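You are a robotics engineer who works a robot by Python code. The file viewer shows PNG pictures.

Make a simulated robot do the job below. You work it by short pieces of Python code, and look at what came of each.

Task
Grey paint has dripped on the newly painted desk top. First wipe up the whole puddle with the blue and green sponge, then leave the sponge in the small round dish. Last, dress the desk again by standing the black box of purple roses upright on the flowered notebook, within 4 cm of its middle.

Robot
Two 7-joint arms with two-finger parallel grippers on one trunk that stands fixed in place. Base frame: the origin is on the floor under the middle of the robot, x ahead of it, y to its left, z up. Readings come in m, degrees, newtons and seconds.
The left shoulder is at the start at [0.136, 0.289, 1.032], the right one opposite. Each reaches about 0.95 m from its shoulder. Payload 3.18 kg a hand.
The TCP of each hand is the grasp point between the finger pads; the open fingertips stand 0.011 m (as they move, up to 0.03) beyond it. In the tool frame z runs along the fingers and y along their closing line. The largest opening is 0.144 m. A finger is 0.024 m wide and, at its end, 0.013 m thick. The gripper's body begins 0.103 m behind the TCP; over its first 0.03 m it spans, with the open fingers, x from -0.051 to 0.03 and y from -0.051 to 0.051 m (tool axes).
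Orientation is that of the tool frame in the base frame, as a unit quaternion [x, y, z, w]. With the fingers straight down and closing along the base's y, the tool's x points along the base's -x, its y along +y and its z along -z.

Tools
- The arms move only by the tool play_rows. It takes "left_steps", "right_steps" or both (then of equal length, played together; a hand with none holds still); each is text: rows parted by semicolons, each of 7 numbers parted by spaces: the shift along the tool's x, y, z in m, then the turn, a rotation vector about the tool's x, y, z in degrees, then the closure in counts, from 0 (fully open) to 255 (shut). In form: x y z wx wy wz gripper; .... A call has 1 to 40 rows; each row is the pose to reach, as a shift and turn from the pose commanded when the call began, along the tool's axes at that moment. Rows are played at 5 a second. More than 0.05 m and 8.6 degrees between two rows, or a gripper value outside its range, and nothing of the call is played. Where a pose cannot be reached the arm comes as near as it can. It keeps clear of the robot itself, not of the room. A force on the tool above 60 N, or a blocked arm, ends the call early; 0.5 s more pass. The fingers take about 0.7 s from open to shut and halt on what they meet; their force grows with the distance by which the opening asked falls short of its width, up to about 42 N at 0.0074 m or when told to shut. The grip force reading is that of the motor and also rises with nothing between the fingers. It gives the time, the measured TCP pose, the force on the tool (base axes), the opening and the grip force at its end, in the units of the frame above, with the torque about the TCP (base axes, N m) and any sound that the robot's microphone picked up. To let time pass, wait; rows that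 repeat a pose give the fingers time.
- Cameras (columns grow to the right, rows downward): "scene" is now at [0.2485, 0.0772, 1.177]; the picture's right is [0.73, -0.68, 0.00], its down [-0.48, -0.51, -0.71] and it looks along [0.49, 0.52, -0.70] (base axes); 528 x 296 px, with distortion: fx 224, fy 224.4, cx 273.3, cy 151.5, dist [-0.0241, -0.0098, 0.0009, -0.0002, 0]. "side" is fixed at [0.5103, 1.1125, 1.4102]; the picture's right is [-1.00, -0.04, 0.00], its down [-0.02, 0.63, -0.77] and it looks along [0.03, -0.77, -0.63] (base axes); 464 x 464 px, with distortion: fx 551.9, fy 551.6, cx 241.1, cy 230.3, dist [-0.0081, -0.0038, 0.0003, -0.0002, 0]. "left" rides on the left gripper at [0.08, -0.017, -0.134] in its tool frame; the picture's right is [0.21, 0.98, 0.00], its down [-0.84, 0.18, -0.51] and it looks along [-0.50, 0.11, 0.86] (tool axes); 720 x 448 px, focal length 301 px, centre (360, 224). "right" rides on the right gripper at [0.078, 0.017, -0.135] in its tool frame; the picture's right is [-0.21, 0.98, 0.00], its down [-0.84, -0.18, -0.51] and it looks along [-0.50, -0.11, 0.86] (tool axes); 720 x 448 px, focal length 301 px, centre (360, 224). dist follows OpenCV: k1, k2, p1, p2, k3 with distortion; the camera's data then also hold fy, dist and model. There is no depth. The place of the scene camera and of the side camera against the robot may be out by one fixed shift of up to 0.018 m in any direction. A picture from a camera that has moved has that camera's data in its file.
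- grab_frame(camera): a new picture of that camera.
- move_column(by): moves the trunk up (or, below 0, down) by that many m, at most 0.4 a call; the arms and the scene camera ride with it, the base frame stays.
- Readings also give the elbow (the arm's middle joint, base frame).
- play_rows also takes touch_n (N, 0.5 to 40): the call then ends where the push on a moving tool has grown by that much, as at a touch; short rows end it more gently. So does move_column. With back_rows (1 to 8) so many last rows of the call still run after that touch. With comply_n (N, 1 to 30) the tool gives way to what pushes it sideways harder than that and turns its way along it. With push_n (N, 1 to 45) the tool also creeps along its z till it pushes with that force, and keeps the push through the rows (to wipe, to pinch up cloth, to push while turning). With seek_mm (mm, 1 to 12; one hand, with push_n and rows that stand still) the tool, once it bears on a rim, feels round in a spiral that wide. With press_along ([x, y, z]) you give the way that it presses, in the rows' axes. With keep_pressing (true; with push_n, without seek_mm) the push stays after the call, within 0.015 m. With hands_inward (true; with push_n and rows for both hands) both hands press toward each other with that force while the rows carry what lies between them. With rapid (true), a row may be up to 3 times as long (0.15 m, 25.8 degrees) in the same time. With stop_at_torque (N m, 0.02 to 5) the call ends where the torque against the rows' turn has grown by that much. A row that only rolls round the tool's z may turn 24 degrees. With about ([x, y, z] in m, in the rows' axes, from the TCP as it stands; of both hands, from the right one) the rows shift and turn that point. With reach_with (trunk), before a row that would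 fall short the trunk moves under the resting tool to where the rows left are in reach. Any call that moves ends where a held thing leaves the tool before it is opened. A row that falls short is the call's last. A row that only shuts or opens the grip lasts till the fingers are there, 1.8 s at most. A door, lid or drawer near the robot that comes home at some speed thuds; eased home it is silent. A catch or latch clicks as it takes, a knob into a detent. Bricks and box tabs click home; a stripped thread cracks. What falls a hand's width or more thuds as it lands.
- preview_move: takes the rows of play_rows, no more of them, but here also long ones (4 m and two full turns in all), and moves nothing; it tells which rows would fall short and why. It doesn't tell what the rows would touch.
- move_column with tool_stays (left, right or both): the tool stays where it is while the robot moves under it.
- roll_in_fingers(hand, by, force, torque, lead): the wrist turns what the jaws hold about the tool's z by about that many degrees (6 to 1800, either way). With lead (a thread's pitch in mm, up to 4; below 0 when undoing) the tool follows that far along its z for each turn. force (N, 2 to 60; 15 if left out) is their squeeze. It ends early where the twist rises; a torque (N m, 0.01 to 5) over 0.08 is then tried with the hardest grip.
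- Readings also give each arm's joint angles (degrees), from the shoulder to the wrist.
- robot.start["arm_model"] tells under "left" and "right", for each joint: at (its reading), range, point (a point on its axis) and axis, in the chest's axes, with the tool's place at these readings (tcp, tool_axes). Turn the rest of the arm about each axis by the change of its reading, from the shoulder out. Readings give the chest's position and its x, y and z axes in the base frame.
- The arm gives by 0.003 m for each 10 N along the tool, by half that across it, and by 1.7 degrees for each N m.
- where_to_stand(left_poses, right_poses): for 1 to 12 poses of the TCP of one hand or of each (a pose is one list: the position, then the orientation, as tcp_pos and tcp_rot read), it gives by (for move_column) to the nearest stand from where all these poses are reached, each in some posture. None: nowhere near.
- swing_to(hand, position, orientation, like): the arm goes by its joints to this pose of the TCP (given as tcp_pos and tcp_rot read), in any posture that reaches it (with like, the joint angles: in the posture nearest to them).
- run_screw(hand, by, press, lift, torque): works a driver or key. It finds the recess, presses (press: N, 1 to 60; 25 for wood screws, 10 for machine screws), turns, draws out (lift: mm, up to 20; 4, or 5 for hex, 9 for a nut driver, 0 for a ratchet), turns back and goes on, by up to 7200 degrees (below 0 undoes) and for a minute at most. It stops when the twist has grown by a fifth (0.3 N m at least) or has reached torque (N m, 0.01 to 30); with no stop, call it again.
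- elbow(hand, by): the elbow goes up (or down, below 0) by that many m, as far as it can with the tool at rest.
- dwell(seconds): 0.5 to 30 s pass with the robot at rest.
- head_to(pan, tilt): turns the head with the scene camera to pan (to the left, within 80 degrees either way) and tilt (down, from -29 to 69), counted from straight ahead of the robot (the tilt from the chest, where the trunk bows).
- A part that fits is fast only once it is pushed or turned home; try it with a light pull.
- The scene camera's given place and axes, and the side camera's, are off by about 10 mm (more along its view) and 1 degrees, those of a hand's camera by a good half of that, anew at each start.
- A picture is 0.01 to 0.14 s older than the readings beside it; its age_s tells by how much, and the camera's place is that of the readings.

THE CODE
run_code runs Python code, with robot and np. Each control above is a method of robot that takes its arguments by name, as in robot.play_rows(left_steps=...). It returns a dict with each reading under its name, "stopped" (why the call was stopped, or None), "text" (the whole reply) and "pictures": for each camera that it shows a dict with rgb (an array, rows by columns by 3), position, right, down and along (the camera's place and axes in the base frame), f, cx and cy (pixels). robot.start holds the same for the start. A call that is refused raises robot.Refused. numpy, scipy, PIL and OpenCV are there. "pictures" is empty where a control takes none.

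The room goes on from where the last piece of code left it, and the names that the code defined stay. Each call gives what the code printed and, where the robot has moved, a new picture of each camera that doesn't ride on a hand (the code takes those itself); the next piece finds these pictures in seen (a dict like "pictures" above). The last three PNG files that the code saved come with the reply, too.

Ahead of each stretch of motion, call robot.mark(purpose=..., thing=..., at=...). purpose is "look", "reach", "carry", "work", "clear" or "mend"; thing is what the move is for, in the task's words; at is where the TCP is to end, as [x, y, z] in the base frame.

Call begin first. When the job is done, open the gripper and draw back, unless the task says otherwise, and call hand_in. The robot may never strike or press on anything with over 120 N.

Request:
begin()

```text
The code runs in /workdir/runs/start0.
t: 0.0
left_tcp_pos: [0.4383, 0.5033, 1.005]
left_tcp_rot: [-0.001, 1.0, 0.0, 0.0]
left_ft_force: [-0.3, -0.4, -0.1]
left_moment: [0.0, 0.0, -0.01]
left_opening: 0.1437
left_grip_force: 0.0
left_joint angles: [38.8, 133.6, -7.4, 114.4, 162.9, -98.6, 42.9]
left_elbow: [0.1054, 0.5549, 1.2815]
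right_tcp_pos: [0.4887, 0.0784, 0.9955]
right_tcp_rot: [0.0, 1.0, 0.0, -0.001]
right_ft_force: [0.5, 0.0, -0.4]
right_moment: [0.01, -0.03, -0.01]
right_opening: 0.1438
right_grip_force: 0.1
right_joint angles: [146.0, -0.4, -90.0, 86.4, -95.1, 111.8, -129.2]
right_elbow: [0.4481, -0.2565, 1.2231]
trunk travel left (down, up): [-0.12, 0.25]
chest position: [0.1176, -0.0003, 1.0406]
chest axes: [[0.9087, 0.0, -0.4174], [0.0, 1.0, 0.0], [0.4174, 0.0, 0.9087]]
head pan, tilt: [47.1, 44.4]
at 0 s; pictures: scene, side
```

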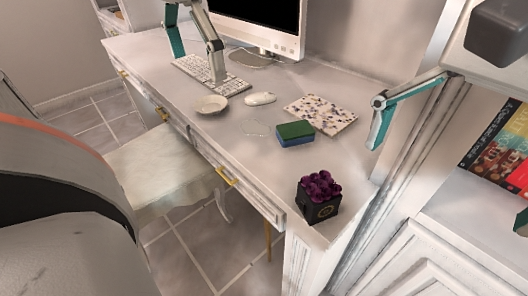

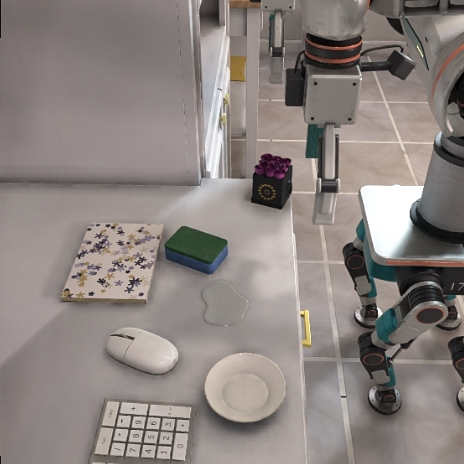

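```python
import cv2, json
from PIL import Image
print(robot.start.keys())
print(robot.start['arm_model'])
P={}
for c in ['scene','side','left','right']:
    r=robot.grab_frame(camera=c)
    P[c]=r['pictures'][c]
    print(c,{k:v for k,v in P[c].items() if k!='rgb'})
Image.fromarray(P['left']['rgb']).resize((1440,896),Image.LANCZOS).save('left0.png')
Image.fromarray(P['right']['rgb']).resize((1440,896),Image.LANCZOS).save('right0.png')
Image.fromarray(P['side']['rgb']).resize((1392,1392),Image.LANCZOS).save('side0.png')
```

```text
dict_keys(['stopped', 'text', 't', 'left_tcp_pos', 'left_tcp_rot', 'left_ft_force', 'left_moment', 'left_opening', 'left_grip_force', 'left_joint angles', 'left_elbow', 'right_tcp_pos', 'right_tcp_rot', 'right_ft_force', 'right_moment', 'right_opening', 'right_grip_force', 'right_joint angles', 'right_elbow', 'trunk travel left (down, up)', 'chest position', 'chest axes', 'head pan, tilt', 'pictures', 'arm_model'])
{'left': {'at': [38.83, 133.6, -7.4, 114.38, 162.88, -98.63, 42.92], 'range': [[-66.0, 170.0], [-23.0, 147.0], [-147.0, 147.0], [2.0, 144.0], [-164.0, 164.0], [-164.0, 164.0], [-172.0, 172.0]], 'point': [[0.02, 0.2156, 0.0], [0.02, 0.2886, 0.0], [-0.0272, 0.3677, 0.0587], [-0.1114, 0.555, 0.2127], [-0.0124, 0.5533, 0.265], [0.2013, 0.5035, 0.3286], [0.2243, 0.5035, 0.2787]], 'axis': [[0.0, -1.0, 0.0], [0.779, 0.0, 0.627], [0.4323, -0.7242, -0.5372], [0.35, 0.6838, -0.6402], [-0.9354, 0.2181, -0.2784], [-0.7445, -0.6343, 0.208], [-0.4177, -0.0003, 0.9086]], 'slides': [False, False, False, False, False, False, False], 'tcp': [0.3062, 0.5035, 0.1006], 'tool_axes': [[-0.9086, -0.0002, -0.4177], [-0.0003, 1.0, 0.0002], [0.4177, 0.0003, -0.9086]]}, 'right': {'at': [146.05, -0.4, -89.99, 86.45, -95.09, 111.84, -129.16], 'range': [[-66.0,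 170.0], [-23.0, 147.0], [-147.0, 147.0], [2.0, 144.0], [-164.0, 164.0], [-164.0, 164.0], [-172.0, 172.0]], 'point': [[0.02, -0.2156, 0.0], [0.02, -0.2886, 0.0], [0.081, -0.2878, 0.0906], [0.2232, -0.2548, 0.3018], [0.2439, -0.1491, 0.3326], [0.2509, 0.079, 0.343], [0.2738, 0.079, 0.293]], 'axis': [[0.0, -1.0, 0.0], [0.8295, 0.0, -0.5585], [0.5585, 0.0069, 0.8295], [-0.8295, -0.0002, 0.5585], [0.0306, 0.9985, 0.0458], [-0.402, 0.5469, -0.7344], [0.4166, 0.0001, -0.9091]], 'slides': [False, False, False, False, False, False, False], 'tcp': [0.3555, 0.079, 0.1149], 'tool_axes': [[-0.9091, 0.0, -0.4166], [0.0, 1.0, 0.0001], [0.4166, 0.0001, -0.9091]]}}
scene {'position': array([0.2485, 0.0772, 1.177 ]), 'right': array([ 0.732 , -0.6813,  0.    ]), 'down': array([-0.4769, -0.5124, -0.7142]), 'along': array([ 0.4866,  0.5228, -0.6999]), 'f': 224.0, 'cx': 273.3, 'cy': 151.5, 'fy': 224.4, 'dist': array([-0.0241, -0.0098,  0.0009, -0.0002,  0.    ]), 'model': 'radial', 'age_s': 0.04}
side {'position': array([0.5103, 1.1125, 1.4102]), 'right': array([-0.9993, -0.037 ,  0.    ]), 'down': array([-0.0235,  0.634 , -0.773 ]), 'along': array([ 0.0286, -0.7724, -0.6345]), 'f': 551.9, 'cx': 241.1, 'cy': 230.3, 'fy': 551.6, 'dist': array([-0.0081, -0.0038,  0.0003, -0.0002,  0.    ]), 'model': 'radial', 'age_s': 0.074}
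left {'position': array([0.3583, 0.4868, 1.1377]), 'right': array([-0.2092,  0.9778,  0.001 ]), 'down': array([0.8425, 0.1796, 0.5078]), 'along': array([ 0.4965,  0.1071, -0.8615]), 'f': 300.9, 'cx': 360.0, 'cy': 224.0, 'age_s': 0.04}
right {'position': array([0.4123, 0.0964, 1.1314]), 'right': array([2.088e-01, 9.780e-01, 2.000e-04]), 'down': array([ 0.8436, -0.1802,  0.5059]), 'along': array([ 0.4947, -0.1055, -0.8627]), 'f': 300.9, 'cx': 360.0, 'cy': 224.0, 'age_s': 0.021}
at 0 s; pictures: left0.png, right0.png, side0.png
```

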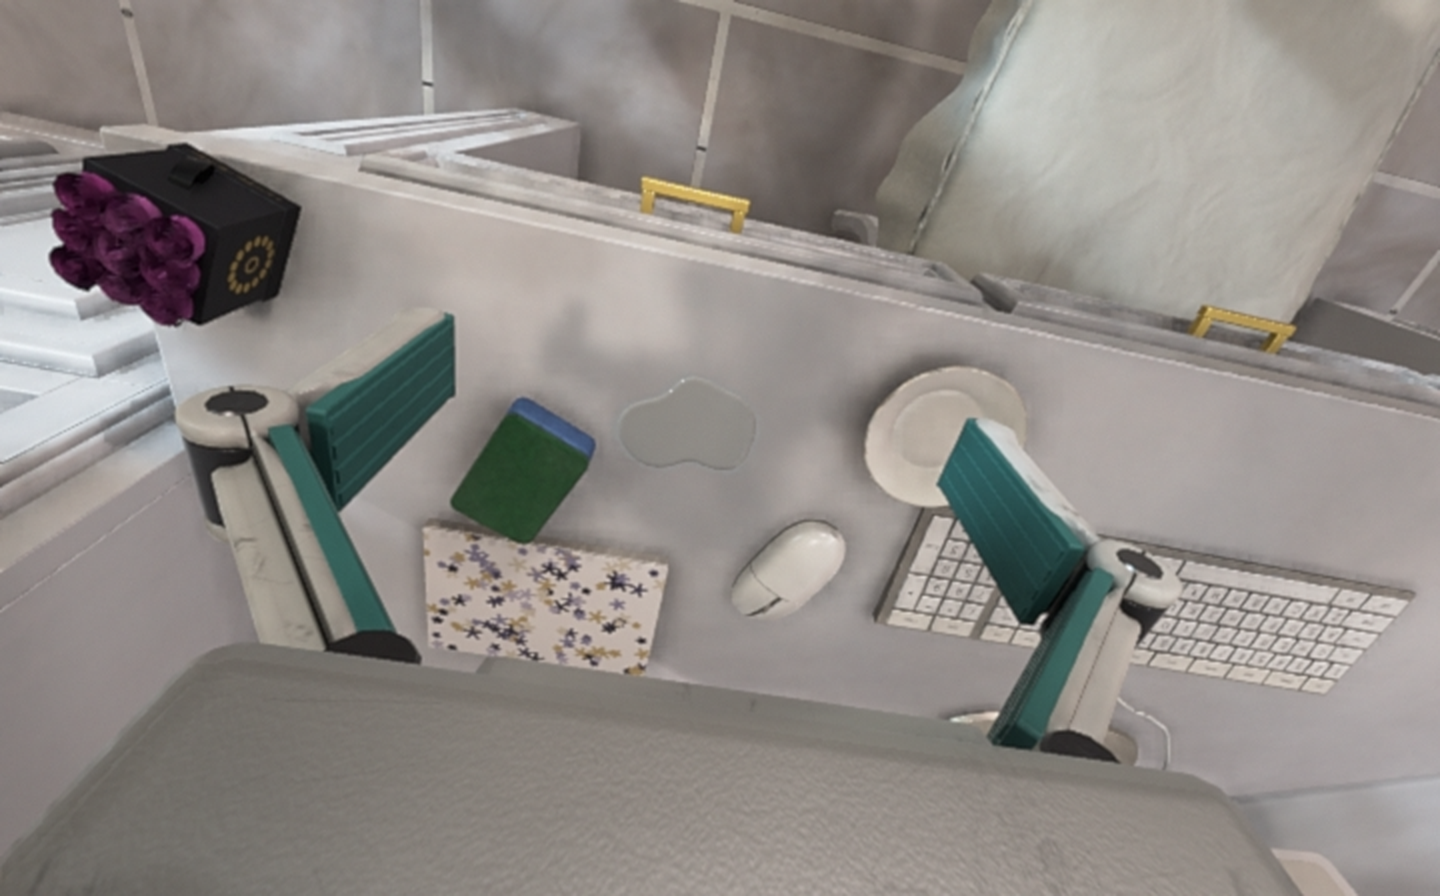

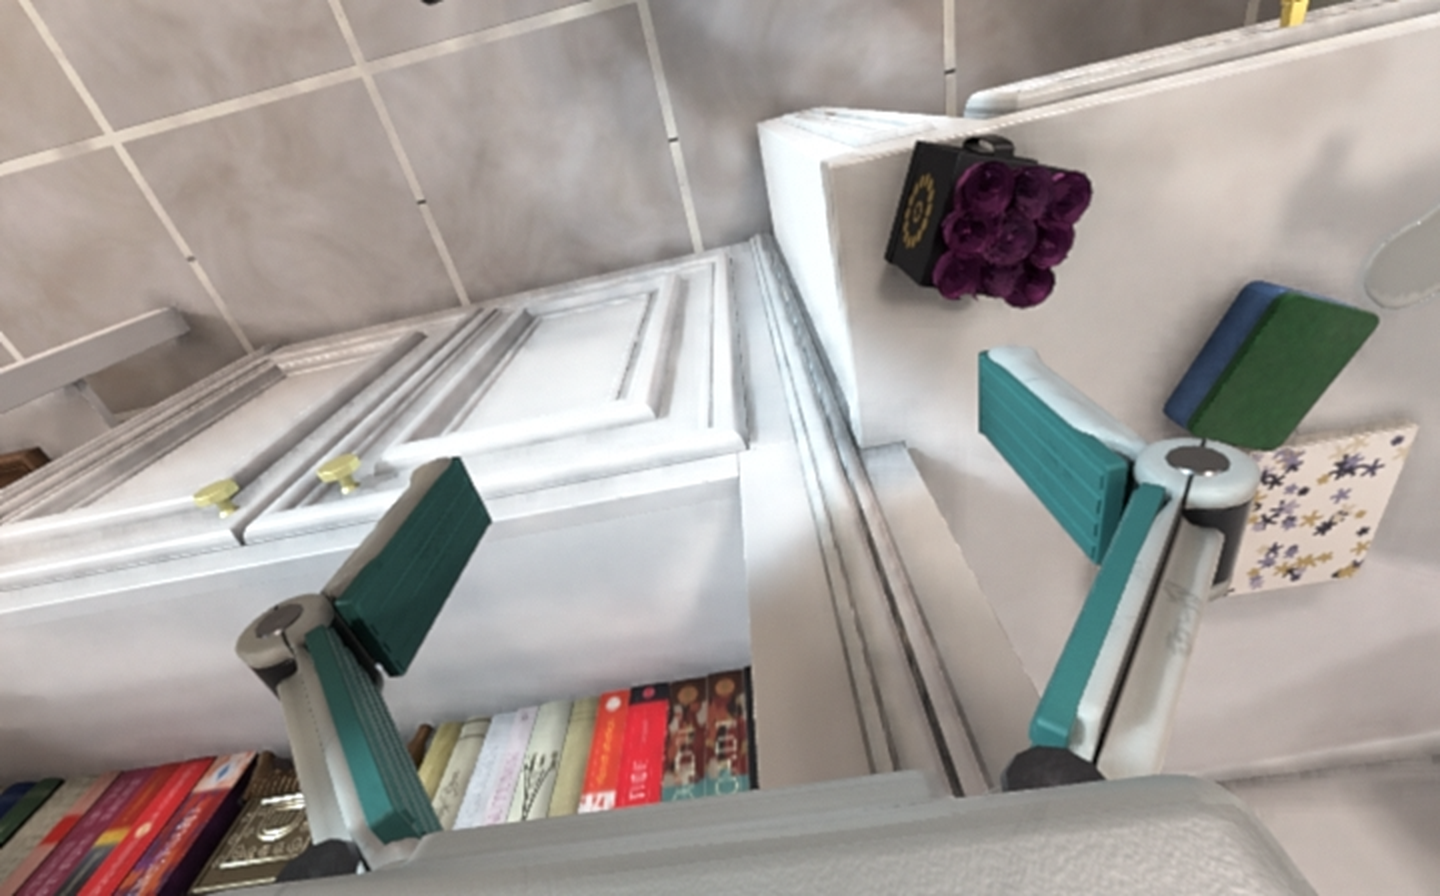

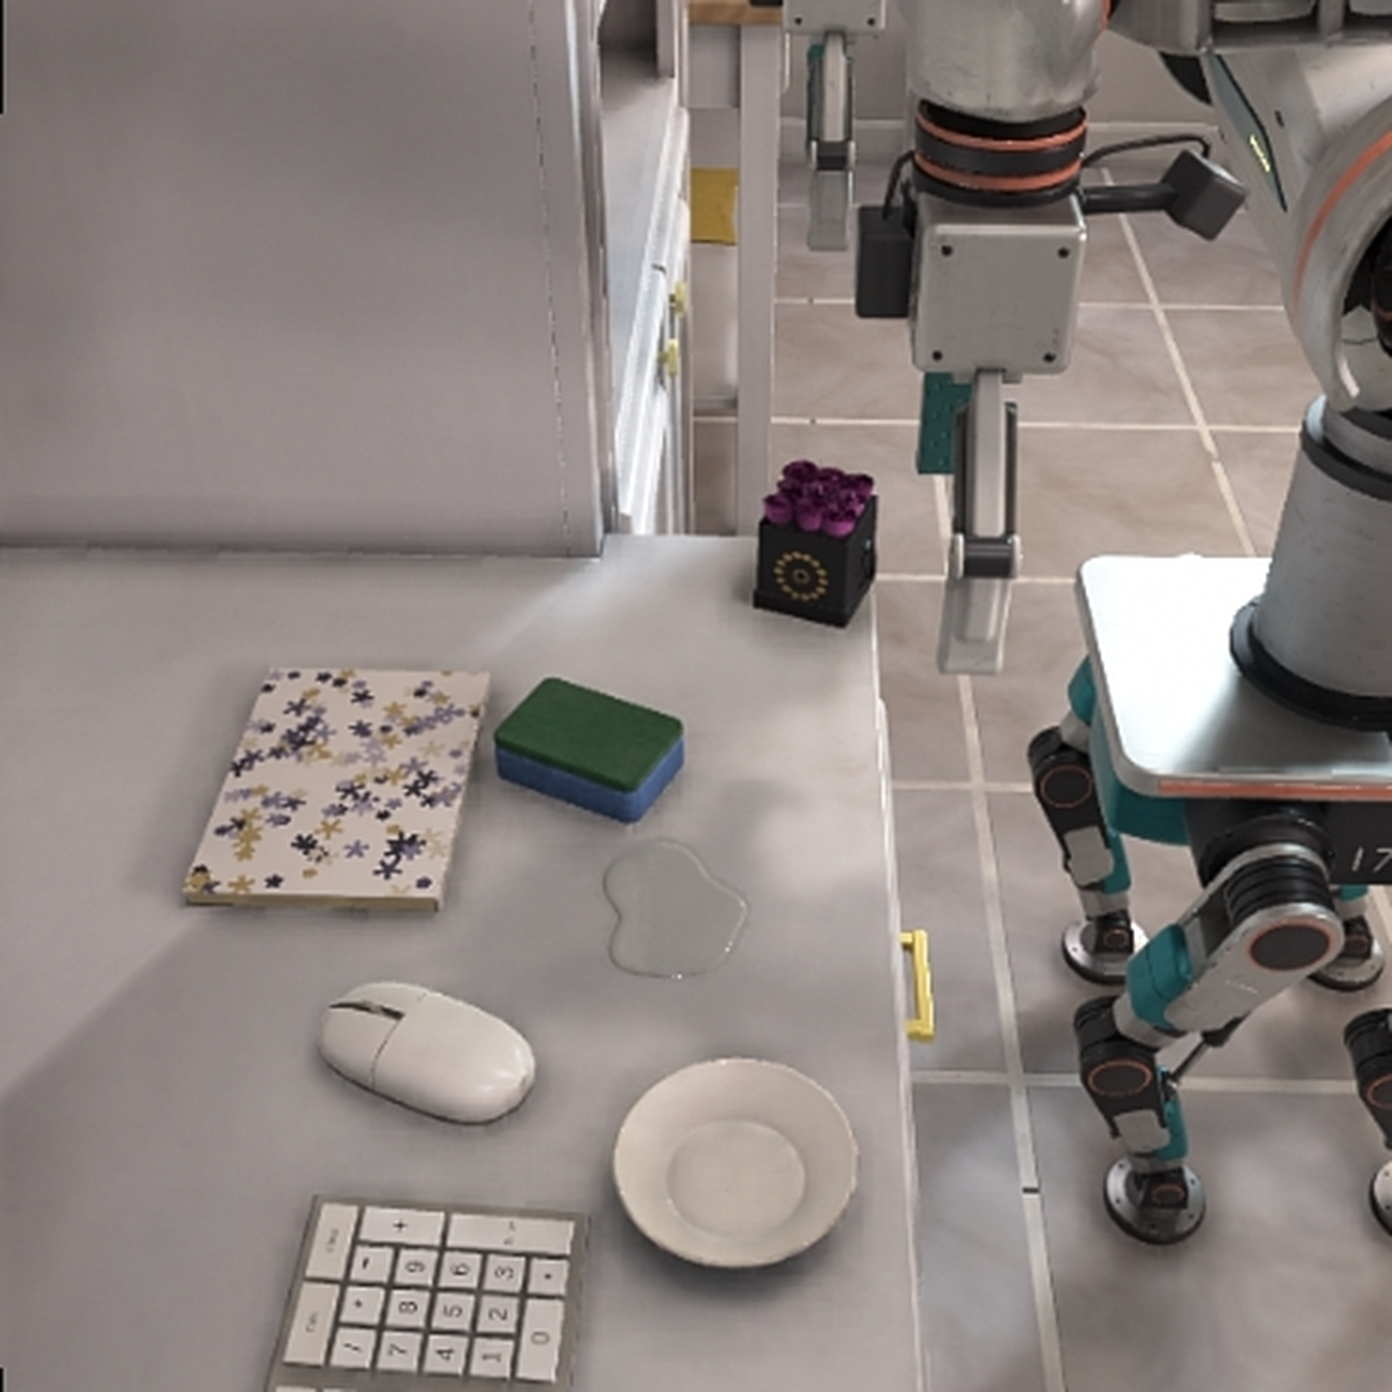

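```python
from PIL import ImageDraw
def crop(p,x0,y0,x1,y1,s,name=None,gamma=1.0,step=10):
    im=p['rgb'][y0:y1,x0:x1].astype(float)/255
    im=(im**gamma*255).astype(np.uint8)
    im=Image.fromarray(im).resize(((x1-x0)*s,(y1-y0)*s),Image.BICUBIC)
    d=ImageDraw.Draw(im)
    for x in range((x0//step+1)*step,x1,step):
        X=(x-x0+0.5)*s
        d.line([(X,0),(X,8)],fill=(255,0,0)); d.text((X+2,8),str(x),fill=(255,0,0))
    for y in range((y0//step+1)*step,y1,step):
        Y=(y-y0+0.5)*s
        d.line([(0,Y),(8,Y)],fill=(255,0,0)); d.text((10,Y-5),str(y),fill=(255,0,0))
    if name: im.save(name)
    return im
crop(P['scene'],180,80,380,240,7,'c1.png',0.8)
crop(P['left'],10,50,400,350,4,'c2.png',0.7,20)
crop(P['right'],400,50,720,310,4,'c3.png',0.7,20)
```

```text
at 0 s; pictures: c1.png, c2.png, c3.png
```

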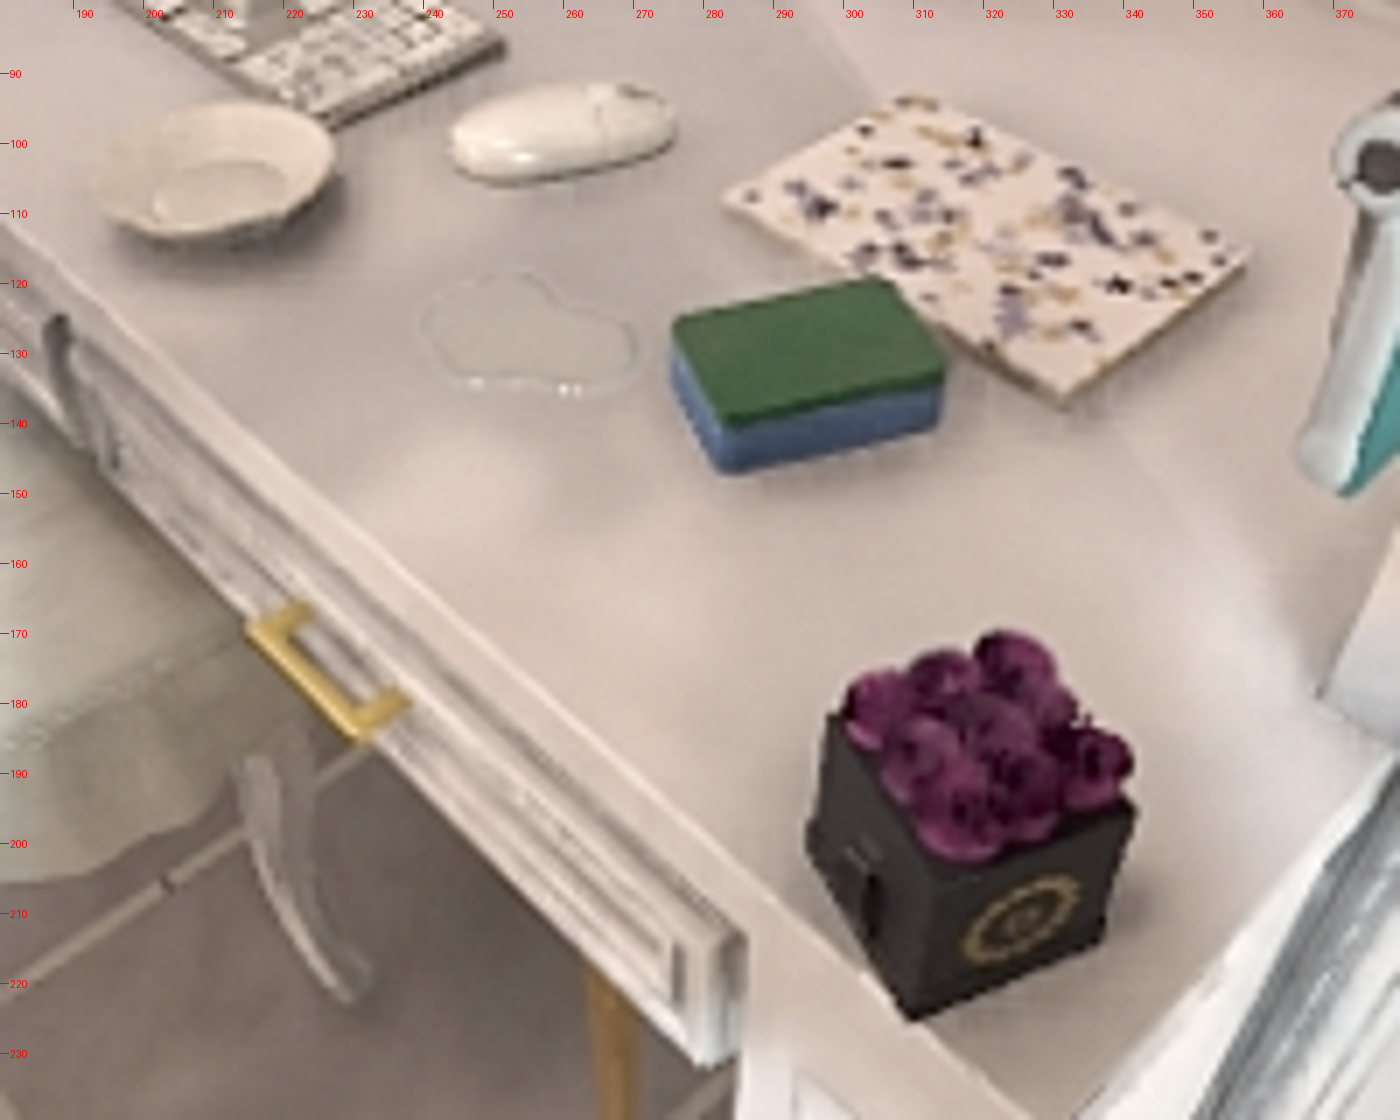

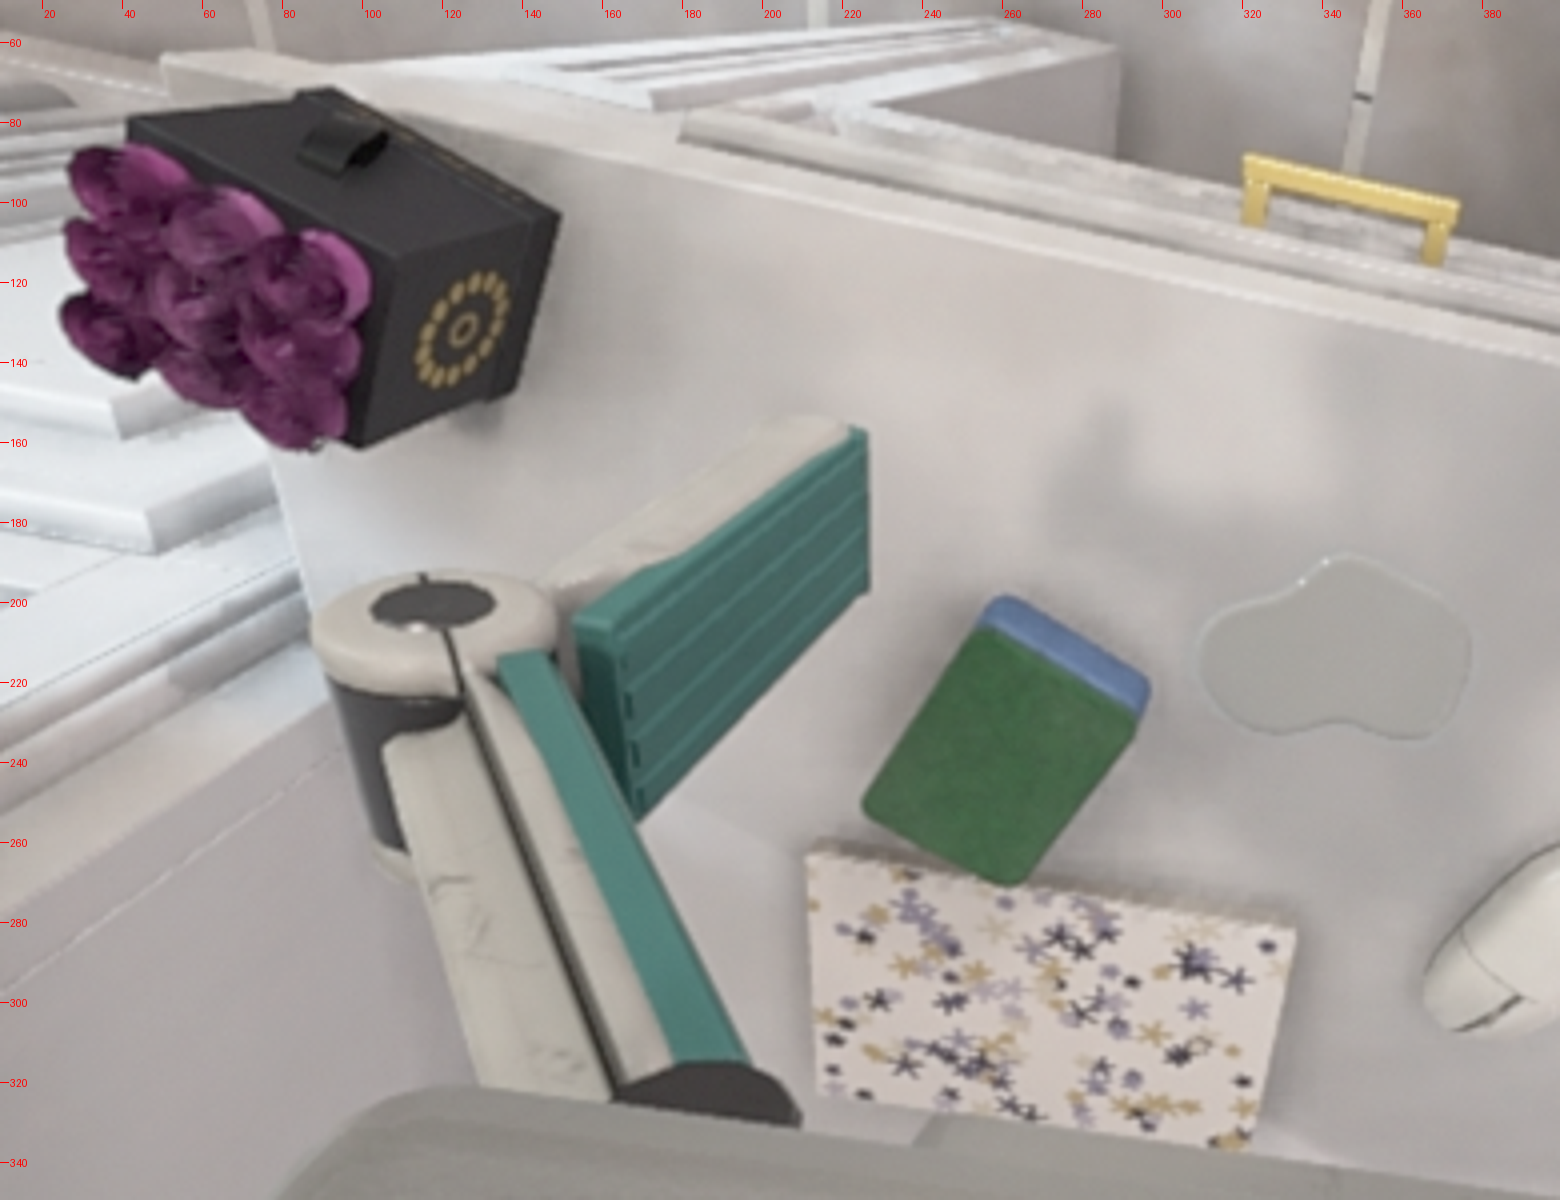

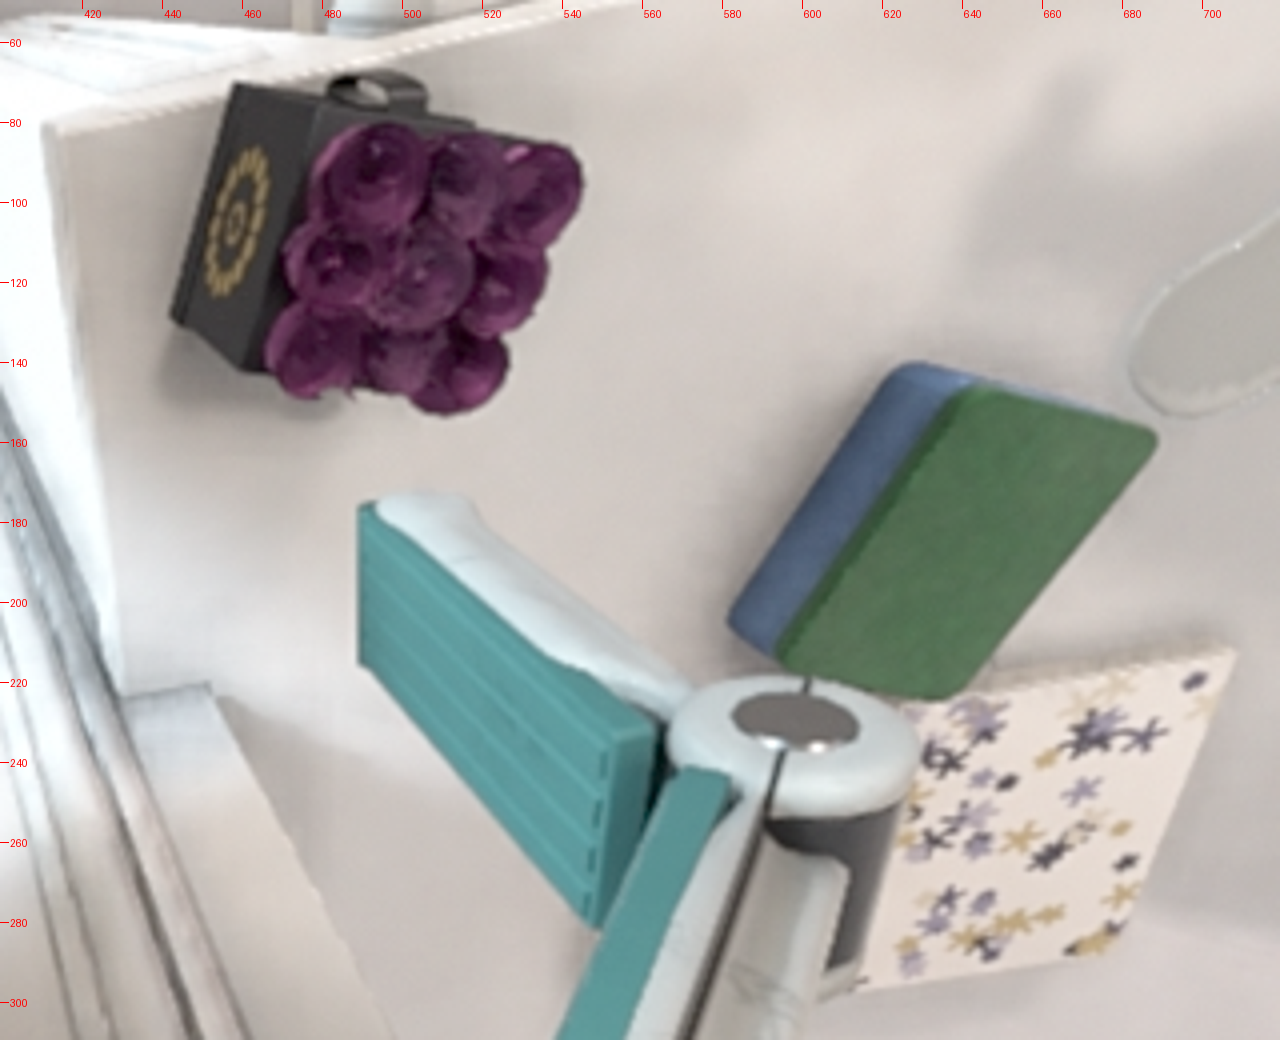

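```python
crop(P['side'],50,200,260,340,7,'c1.png',0.8)
crop(P['side'],230,140,320,220,14,'c2.png',0.5)
crop(P['side'],90,290,330,440,6,'c3.png',0.9)
def ray(p,u,v):
    K=np.array([[p['f'],0,p['cx']],[0,p.get('fy',p['f']),p['cy']],[0,0,1.]])
    d=np.array(p.get('dist',np.zeros(5)),float)
    x,y=cv2.undistortPoints(np.array([[[u,v]]],float),K,d)[0,0]
    r=x*np.array(p['right'])+y*np.array(p['down'])+np.array(p['along'])
    return np.array(p['position']),r/np.linalg.norm(r)
def proj(p,X):
    X=np.atleast_2d(X)-p['position']
    c=np.stack([X@p['right'],X@p['down'],X@p['along']],1)
    K=np.array([[p['f'],0,p['cx']],[0,p.get('fy',p['f']),p['cy']],[0,0,1.]])
    d=np.array(p.get('dist',np.zeros(5)),float)
    return cv2.projectPoints(c,np.zeros(3),np.zeros(3),K,d)[0][:,0]
def onz(p,u,v,z):
    o,r=ray(p,u,v); return o+r*(z-o[2])/r[2]
def tri(obs):
    A=np.zeros((3,3));b=np.zeros(3)
    for p,u,v in obs:
        o,r=ray(p,u,v);M=np.eye(3)-np.outer(r,r);A+=M;b+=M@o
    X=np.linalg.solve(A,b)
    return X,[np.round(proj(p,X)[0]-[u,v],1) for p,u,v in obs]
np.set_printoptions(precision=4,suppress=True)
sc=lambda X,Y:(180+X/7-.5,80+Y/7-.5)
le=lambda X,Y:(10+X/4-.5,50+Y/4-.5)
ri=lambda X,Y:(400+X/4-.5,50+Y/4-.5)
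si=lambda X,Y:(X/3-.5,Y/3-.5)
print(tri([(P['scene'],*sc(751,196)),(P['left'],*le(1268,946)),(P['right'],*ri(1195,681)),(P['side'],*si(424,882))]))
print(tri([(P['left'],*le(1268,946)),(P['right'],*ri(1195,681))]))
```

```text
(array([0.6979, 0.501 , 0.7733]), [array([-1. , -0.4]), array([-2.2,  2.4]), array([-2.1, -5.4]), array([-2.9, -0.5])])
(array([0.7021, 0.5044, 0.7711]), [array([-0.4,  3.7]), array([-2. , -4.1])])
at 0 s; pictures: c1.png, c2.png, c3.png
```

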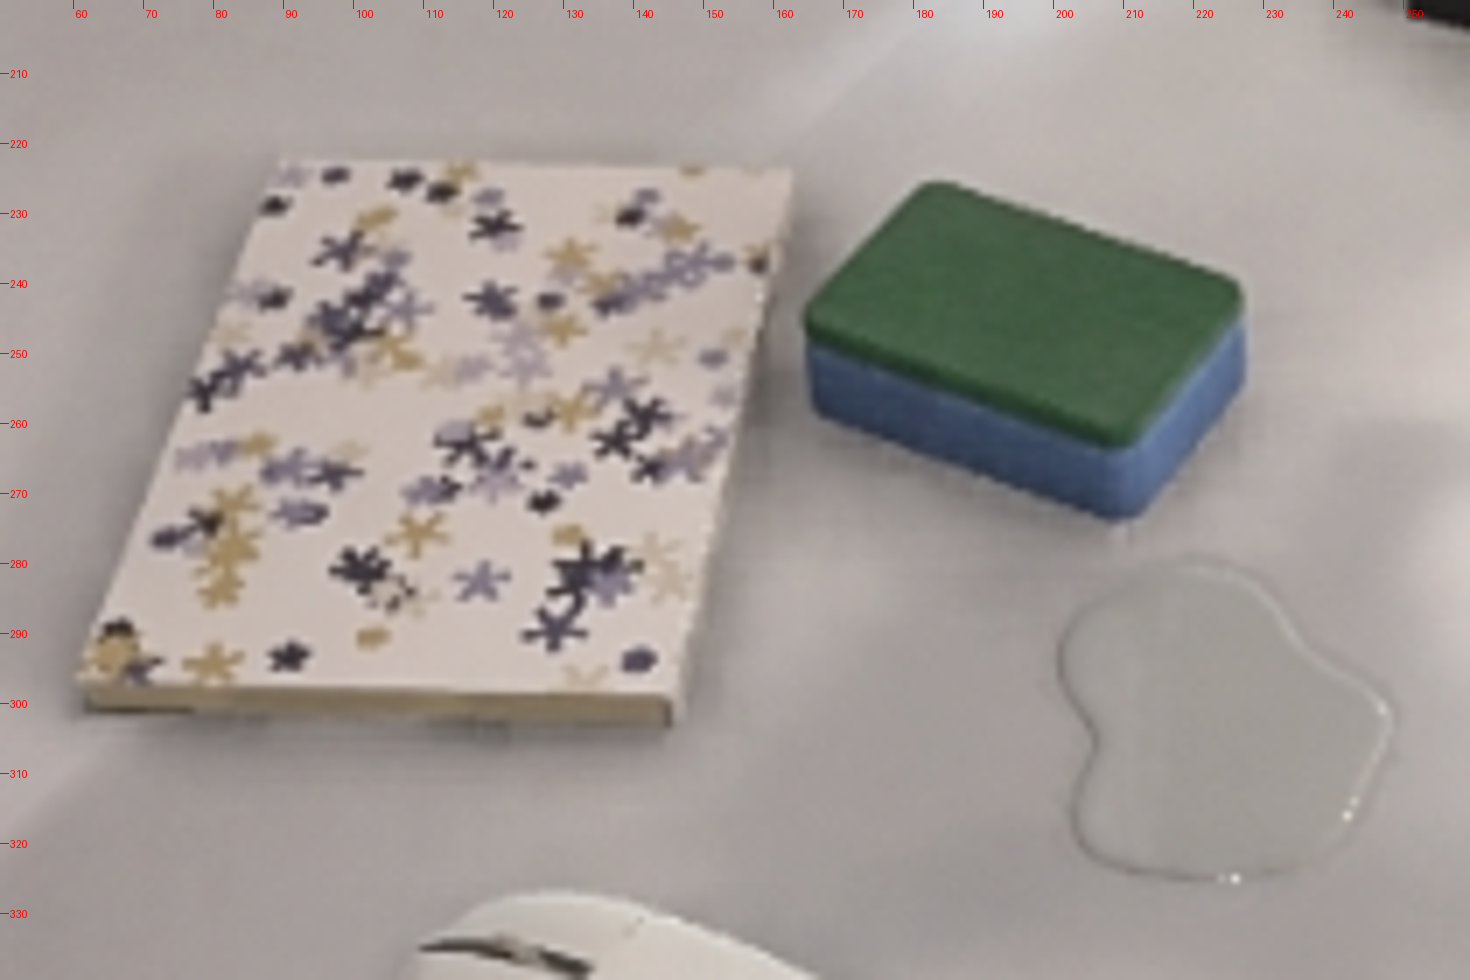

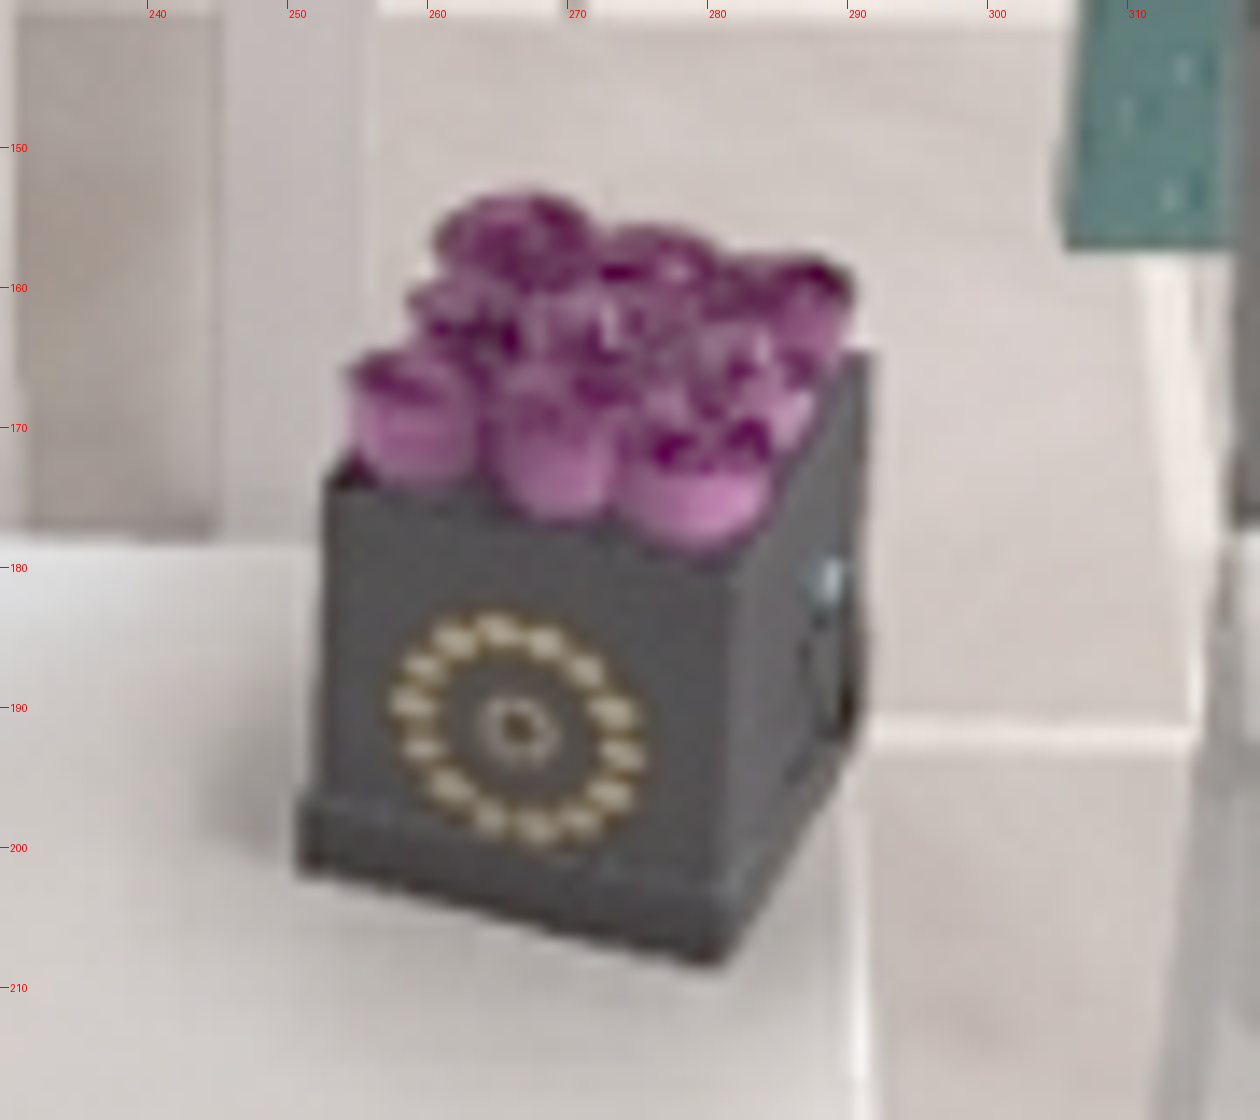

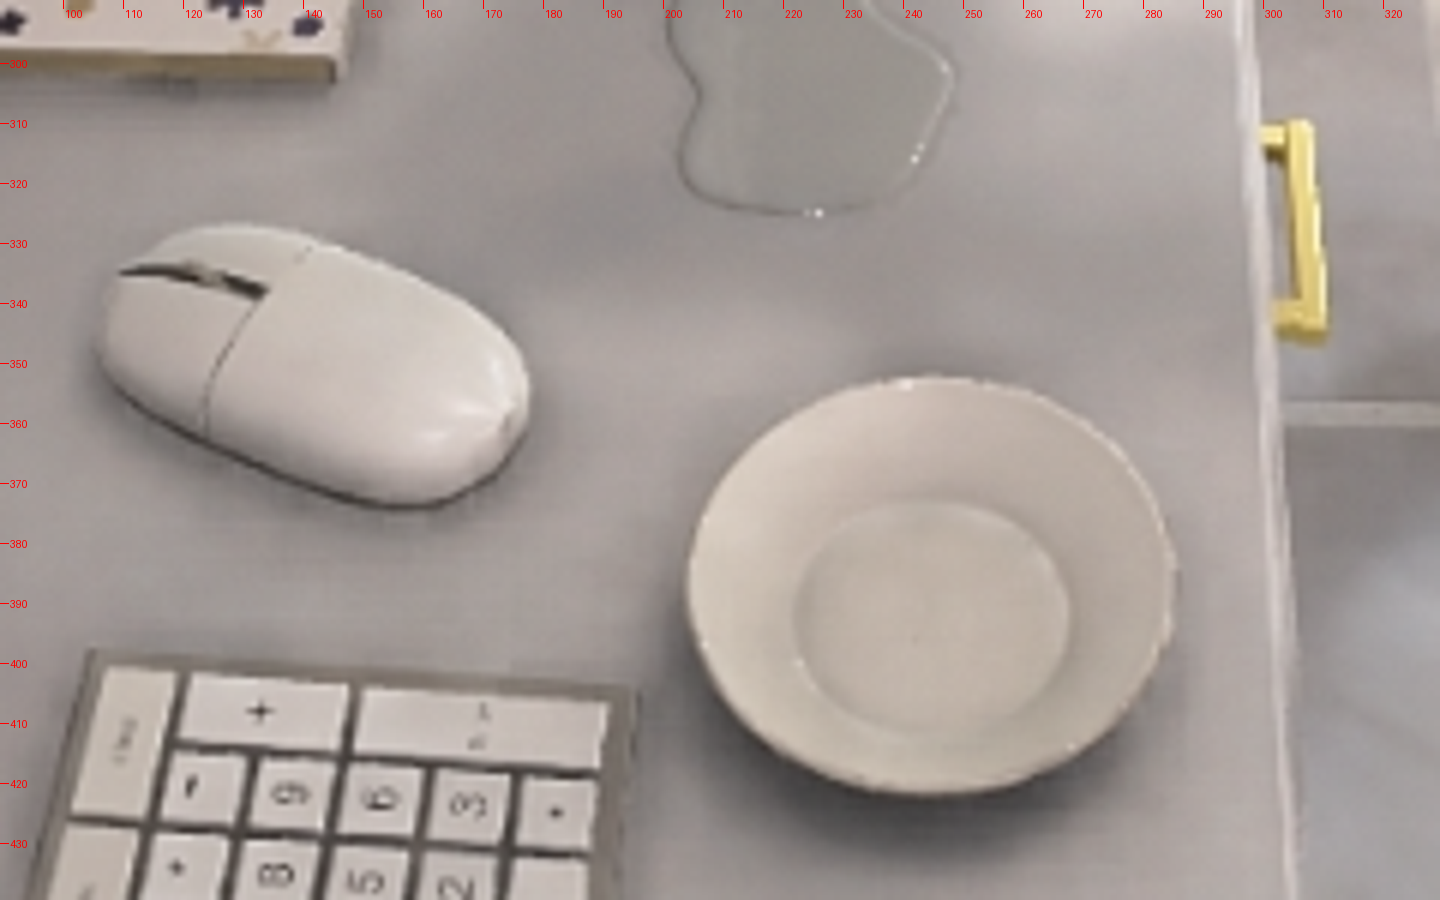

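```python
from scipy.optimize import least_squares
from scipy.spatial.transform import Rotation as R
s1=lambda X,Y:(50+X/7-.5,200+Y/7-.5); s2=lambda X,Y:(230+X/14-.5,140+Y/14-.5); s3=lambda X,Y:(90+X/6-.5,290+Y/6-.5)
pts={
'nA':dict(scene=sc(751,196),left=le(1268,946),right=ri(1195,681),side=s1(638,660)),
'nB':dict(side=s1(290,657),left=le(1243,1081),right=ri(1126,861),scene=sc(866,130)),
'nC':dict(side=s1(544,501),left=le(1132,982),right=ri(1007,781),scene=sc(855,211)),
'nD':dict(side=s1(630,215),left=le(866,936),scene=sc(1083,328)),
'nE':dict(side=s1(494,225),left=le(879,1000),scene=sc(1119,285)),
'nF':dict(side=s1(335,175),left=le(833,1070),scene=sc(1222,264)),
'nG':dict(side=s1(275,206),left=le(864,1094),scene=sc(1210,236)),
'nH':dict(side=s1(481,581),left=le(1194,1008),right=ri(1081,791)),
'nI':dict(side=s1(361,569),left=le(1180,1055),right=ri(1048,856),scene=sc(895,163)),
'logo+':dict(side=s2(517,729),left=le(463,330)),
'logo-':dict(scene=sc(1022,918),right=ri(236,222)),
'b-+':dict(side=s2(722,970),left=le(561,214),scene=sc(808,853)),
'b++':dict(side=s2(297,875),left=le(516,394)),
'b--':dict(left=le(333,88),right=ri(234,83),scene=sc(912,1023)),
'b+-':dict(right=ri(170,318),scene=sc(1104,941)),
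't--':dict(side=s2(872,354),left=le(127,119),right=ri(320,105),scene=sc(920,888)),
't++':dict(side=s2(326,478),left=le(358,449)),
't-+':dict(side=s2(735,565),left=le(398,257),scene=sc(828,714)),
't+-':dict(right=ri(243,368),scene=sc(1137,808)),
'h-':dict(side=s3(1308,122),left=le(1245,158),scene=sc(360,736)),
'h+':dict(side=s3(1326,328),left=le(1459,205),scene=sc(247,624)),
}
cams=['scene','side','left','right']
def adj(p,d):
    q=dict(p);Rm=R.from_rotvec(d[3:]).as_matrix()
    q['position']=p['position']+d[:3]
    for k in['right','down','along']:q[k]=Rm@p[k]
    return q
names=list(pts)
X0=np.array([tri([(P[c],*uv) for c,uv in pts[n].items()])[0] for n in names])
def res(x):
    D=x[:24].reshape(4,6);X=x[24:].reshape(-1,3)
    Q={c:adj(P[c],D[i]) for i,c in enumerate(cams)}
    r=[]
    for n,Xi in zip(names,X):
        for c,uv in pts[n].items(): r+=list((proj(Q[c],Xi)[0]-uv)/(0.3 if n[0] in 'nl' else 0.6))
    for i,c in enumerate(cams):
        s=(0.01,0.012) if i<2 else (0.0035,0.007)
        r+=list(D[i,:3]/s[0])+list(D[i,3:]/s[1])
    for g in 'nbt':
        z=np.array([Xi[2] for n,Xi in zip(names,X) if n[0]==g]); r+=list((z-z.mean())/0.0006)
    return np.array(r)
sol=least_squares(res,np.r_[np.zeros(24),X0.ravel()],x_scale=0.01)
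D=sol.x[:24].reshape(4,6);X=sol.x[24:].reshape(-1,3)
print(sol.cost);print(D)
Q={c:adj(P[c],D[i]) for i,c in enumerate(cams)}
for n,a,b in zip(names,X,X0):print(n,a,b,[np.round(proj(Q[c],a)[0]-uv,1).tolist() for c,uv in pts[n].items()])
```

```text
91.1527621087707
[[ 0.008   0.0089 -0.009   0.0046  0.0007 -0.0043]
 [-0.001   0.0021 -0.0042 -0.004  -0.0083  0.0042]
 [ 0.0025  0.0005  0.0008 -0.0087 -0.0063  0.0013]
 [-0.0033 -0.0018  0.0008 -0.007   0.0037  0.0027]]
nA [0.7008 0.5015 0.7717] [0.6982 0.5012 0.773 ] [[-0.6, -0.0], [-0.1, -0.0], [-0.1, 0.0], [-0.2, -0.0]]
nB [0.7806 0.5032 0.7716] [0.7778 0.5025 0.7732] [[0.0, -0.1], [0.1, -0.2], [-0.1, 0.4], [-0.7, 0.1]]
nC [0.7318 0.4507 0.772 ] [0.7265 0.4525 0.7749] [[0.4, 0.2], [0.6, -0.2], [0.5, -0.2], [3.1, 0.5]]
nD [0.7322 0.3411 0.771 ] [0.7285 0.3392 0.7687] [[-0.0, 0.2], [-0.4, 0.1], [-0.5, -0.3]]
nE [0.7669 0.3465 0.7714] [0.7627 0.3452 0.7698] [[-0.0, 0.1], [-0.2, 0.1], [-0.2, -0.0]]
nF [0.814  0.3262 0.7711] [0.8103 0.3243 0.7687] [[-0.1, -0.0], [-0.2, -0.2], [-0.3, -0.4]]
nG [0.8265 0.3398 0.7714] [0.8223 0.3384 0.7698] [[-0.1, -0.1], [-0.0, -0.1], [-0.2, 0.0]]
nH [0.742  0.4771 0.7717] [0.7378 0.4779 0.774 ] [[0.0, -0.1], [0.3, 0.1], [-0.2, -0.1]]
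nI [0.7713 0.4741 0.7716] [0.7681 0.4738 0.7729] [[-0.1, -0.0], [-0.0, 0.1], [-0.1, -0.2], [-0.1, -0.2]]
logo+ [0.5016 0.2398 0.7914] [0.4934 0.2486 0.7973] [[-0.0, -0.1], [0.0, -0.0]]
logo- [0.4801 0.183  0.7949] [0.488  0.1854 0.7786] [[-0.1, -0.1], [-0.0, 0.0]]
b-+ [0.4723 0.2515 0.7592] [0.4674 0.2485 0.7546] [[-0.0, -0.0], [-0.2, -0.0], [-0.3, -0.3]]
b++ [0.5322 0.2302 0.7594] [0.5235 0.2387 0.7646] [[-0.1, -0.3], [0.1, -0.1]]
b-- [0.4509 0.1931 0.7596] [0.4518 0.1929 0.7523] [[0.0, 0.3], [-0.2, -0.0], [-0.6, 0.3]]
b+- [0.5114 0.1714 0.7595] [0.5193 0.1721 0.7462] [[-0.1, 0.3], [-0.5, 0.2]]
t-- [0.452  0.1952 0.8256] [0.4496 0.1956 0.8237] [[0.5, -0.4], [0.4, -0.3], [0.4, -0.2], [1.8, 0.2]]
t++ [0.5278 0.2302 0.8255] [0.5198 0.2379 0.8299] [[0.2, 0.1], [-0.0, 0.1]]
t-+ [0.4726 0.2509 0.8255] [0.4684 0.2484 0.8228] [[0.2, 0.4], [-0.4, 0.4], [-0.6, 0.3]]
t+- [0.5093 0.1749 0.8256] [0.5165 0.1754 0.8158] [[-0.2, 0.1], [-0.5, -0.2]]
h- [0.4256 0.4402 0.6776] [0.4196 0.4398 0.6751] [[-0.3, 0.0], [-0.2, 0.1], [-0.6, 0.1]]
h+ [0.4246 0.5178 0.6788] [0.4185 0.5182 0.6778] [[-0.2, -0.2], [0.1, 0.1], [-0.4, 0.4]]
at 0 s; pictures: none, as the robot has not moved
```

```python
del pts['nC']['scene']; del pts['t--']['scene']
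sol=least_squares(res,sol.x,x_scale=0.01)
D=sol.x[:24].reshape(4,6);X=sol.x[24:].reshape(-1,3)
print(sol.cost);print(D)
Q={c:adj(P[c],D[i]) for i,c in enumerate(cams)}
XP=dict(zip(names,X))
for n,a in zip(names,X):print(n,a)
cov=np.linalg.inv(sol.jac.T@sol.jac);print(np.sqrt(np.diag(cov))[24:27])
def ortho(p,z,x0=0.42,x1=0.86,y0=0.14,y1=0.76,s=2200,gamma=1,grid=0.02,lines=False):
    # image: right = -y, up = +x
    W=int((y1-y0)*s);H=int((x1-x0)*s)
    yy,xx=np.meshgrid(y1-np.arange(W)/s,x1-np.arange(H)/s)
    Xw=np.stack([xx,yy,np.full_like(xx,z)],-1)-p['position']
    a=Xw@p['right']/(Xw@p['along']);b=Xw@p['down']/(Xw@p['along'])
    k1,k2,p1,p2,k3=p.get('dist',np.zeros(5));r2=a*a+b*b;f=1+k1*r2+k2*r2*r2
    u=(a*f+2*p1*a*b+p2*(r2+2*a*a))*p['f']+p['cx'];v=(b*f+p1*(r2+2*b*b)+2*p2*a*b)*p.get('fy',p['f'])+p['cy']
    im=cv2.remap(p['rgb'],u.astype(np.float32),v.astype(np.float32),cv2.INTER_CUBIC)
    im=Image.fromarray(((im/255.)**gamma*255).astype(np.uint8));d=ImageDraw.Draw(im)
    for x in np.arange(np.ceil(x0/grid)*grid,x1,grid):
        d.text((2,(x1-x)*s-5),'%.2f'%x,fill=(255,0,0))
        for y in np.arange(np.ceil(y0/grid)*grid,y1,grid):
            c=((y1-y)*s,(x1-x)*s);d.ellipse([c[0]-1,c[1]-1,c[0]+1,c[1]+1],fill=(255,0,0))
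    for y in np.arange(np.ceil(y0/grid)*grid,y1,grid):d.text(((y1-y)*s-10,2),'%.2f'%y,fill=(255,0,0))
    return im
zd=XP['b--'][2]
ortho(Q['side'],zd).save('c1.png')
ims=[ortho(Q[c],zd+0.032,0.54,0.72,0.30,0.46,4000) for c in cams]
def tile(ims,n=2):
    w,h=ims[0].size;o=Image.new('RGB',(w*n,h*((len(ims)+n-1)//n)))
    for i,m in enumerate(ims):o.paste(m,(i%n*w,i//n*h))
    return o
tile(ims).save('c2.png')
tile([ortho(Q[c],zd+z,0.43,0.59,0.57,0.73,3200) for z in (0.03,0.005) for c in cams[:3]],3).save('c3.png')
```

```text
12.487869725542328
[[ 0.0059  0.0107 -0.0074  0.0027  0.     -0.0022]
 [ 0.0028  0.0031 -0.0027 -0.003  -0.0042  0.002 ]
 [ 0.0022 -0.0002  0.0019 -0.0048 -0.0049  0.0031]
 [-0.0032 -0.0014 -0.0007 -0.0031  0.0042  0.0024]]
nA [0.7005 0.5029 0.7719]
nB [0.7802 0.5046 0.7718]
nC [0.732  0.4513 0.772 ]
nD [0.7313 0.3429 0.7714]
nE [0.7659 0.3484 0.7718]
nF [0.8129 0.3283 0.7716]
nG [0.8253 0.3418 0.7718]
nH [0.7417 0.4784 0.7719]
nI [0.7708 0.4756 0.7717]
logo+ [0.5009 0.2412 0.792 ]
logo- [0.4803 0.185  0.7925]
b-+ [0.4715 0.253  0.7598]
b++ [0.5315 0.2317 0.7599]
b-- [0.4505 0.1945 0.76  ]
b+- [0.5107 0.1729 0.7599]
t-- [0.452  0.1959 0.8259]
t++ [0.5273 0.2314 0.8259]
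t-+ [0.4719 0.2523 0.826 ]
t+- [0.5087 0.1762 0.8259]
h- [0.4246 0.4415 0.6781]
h+ [0.4236 0.5191 0.6792]
[0.0041 0.0033 0.0046]
at 0 s; pictures: c1.png, c2.png, c3.png
```

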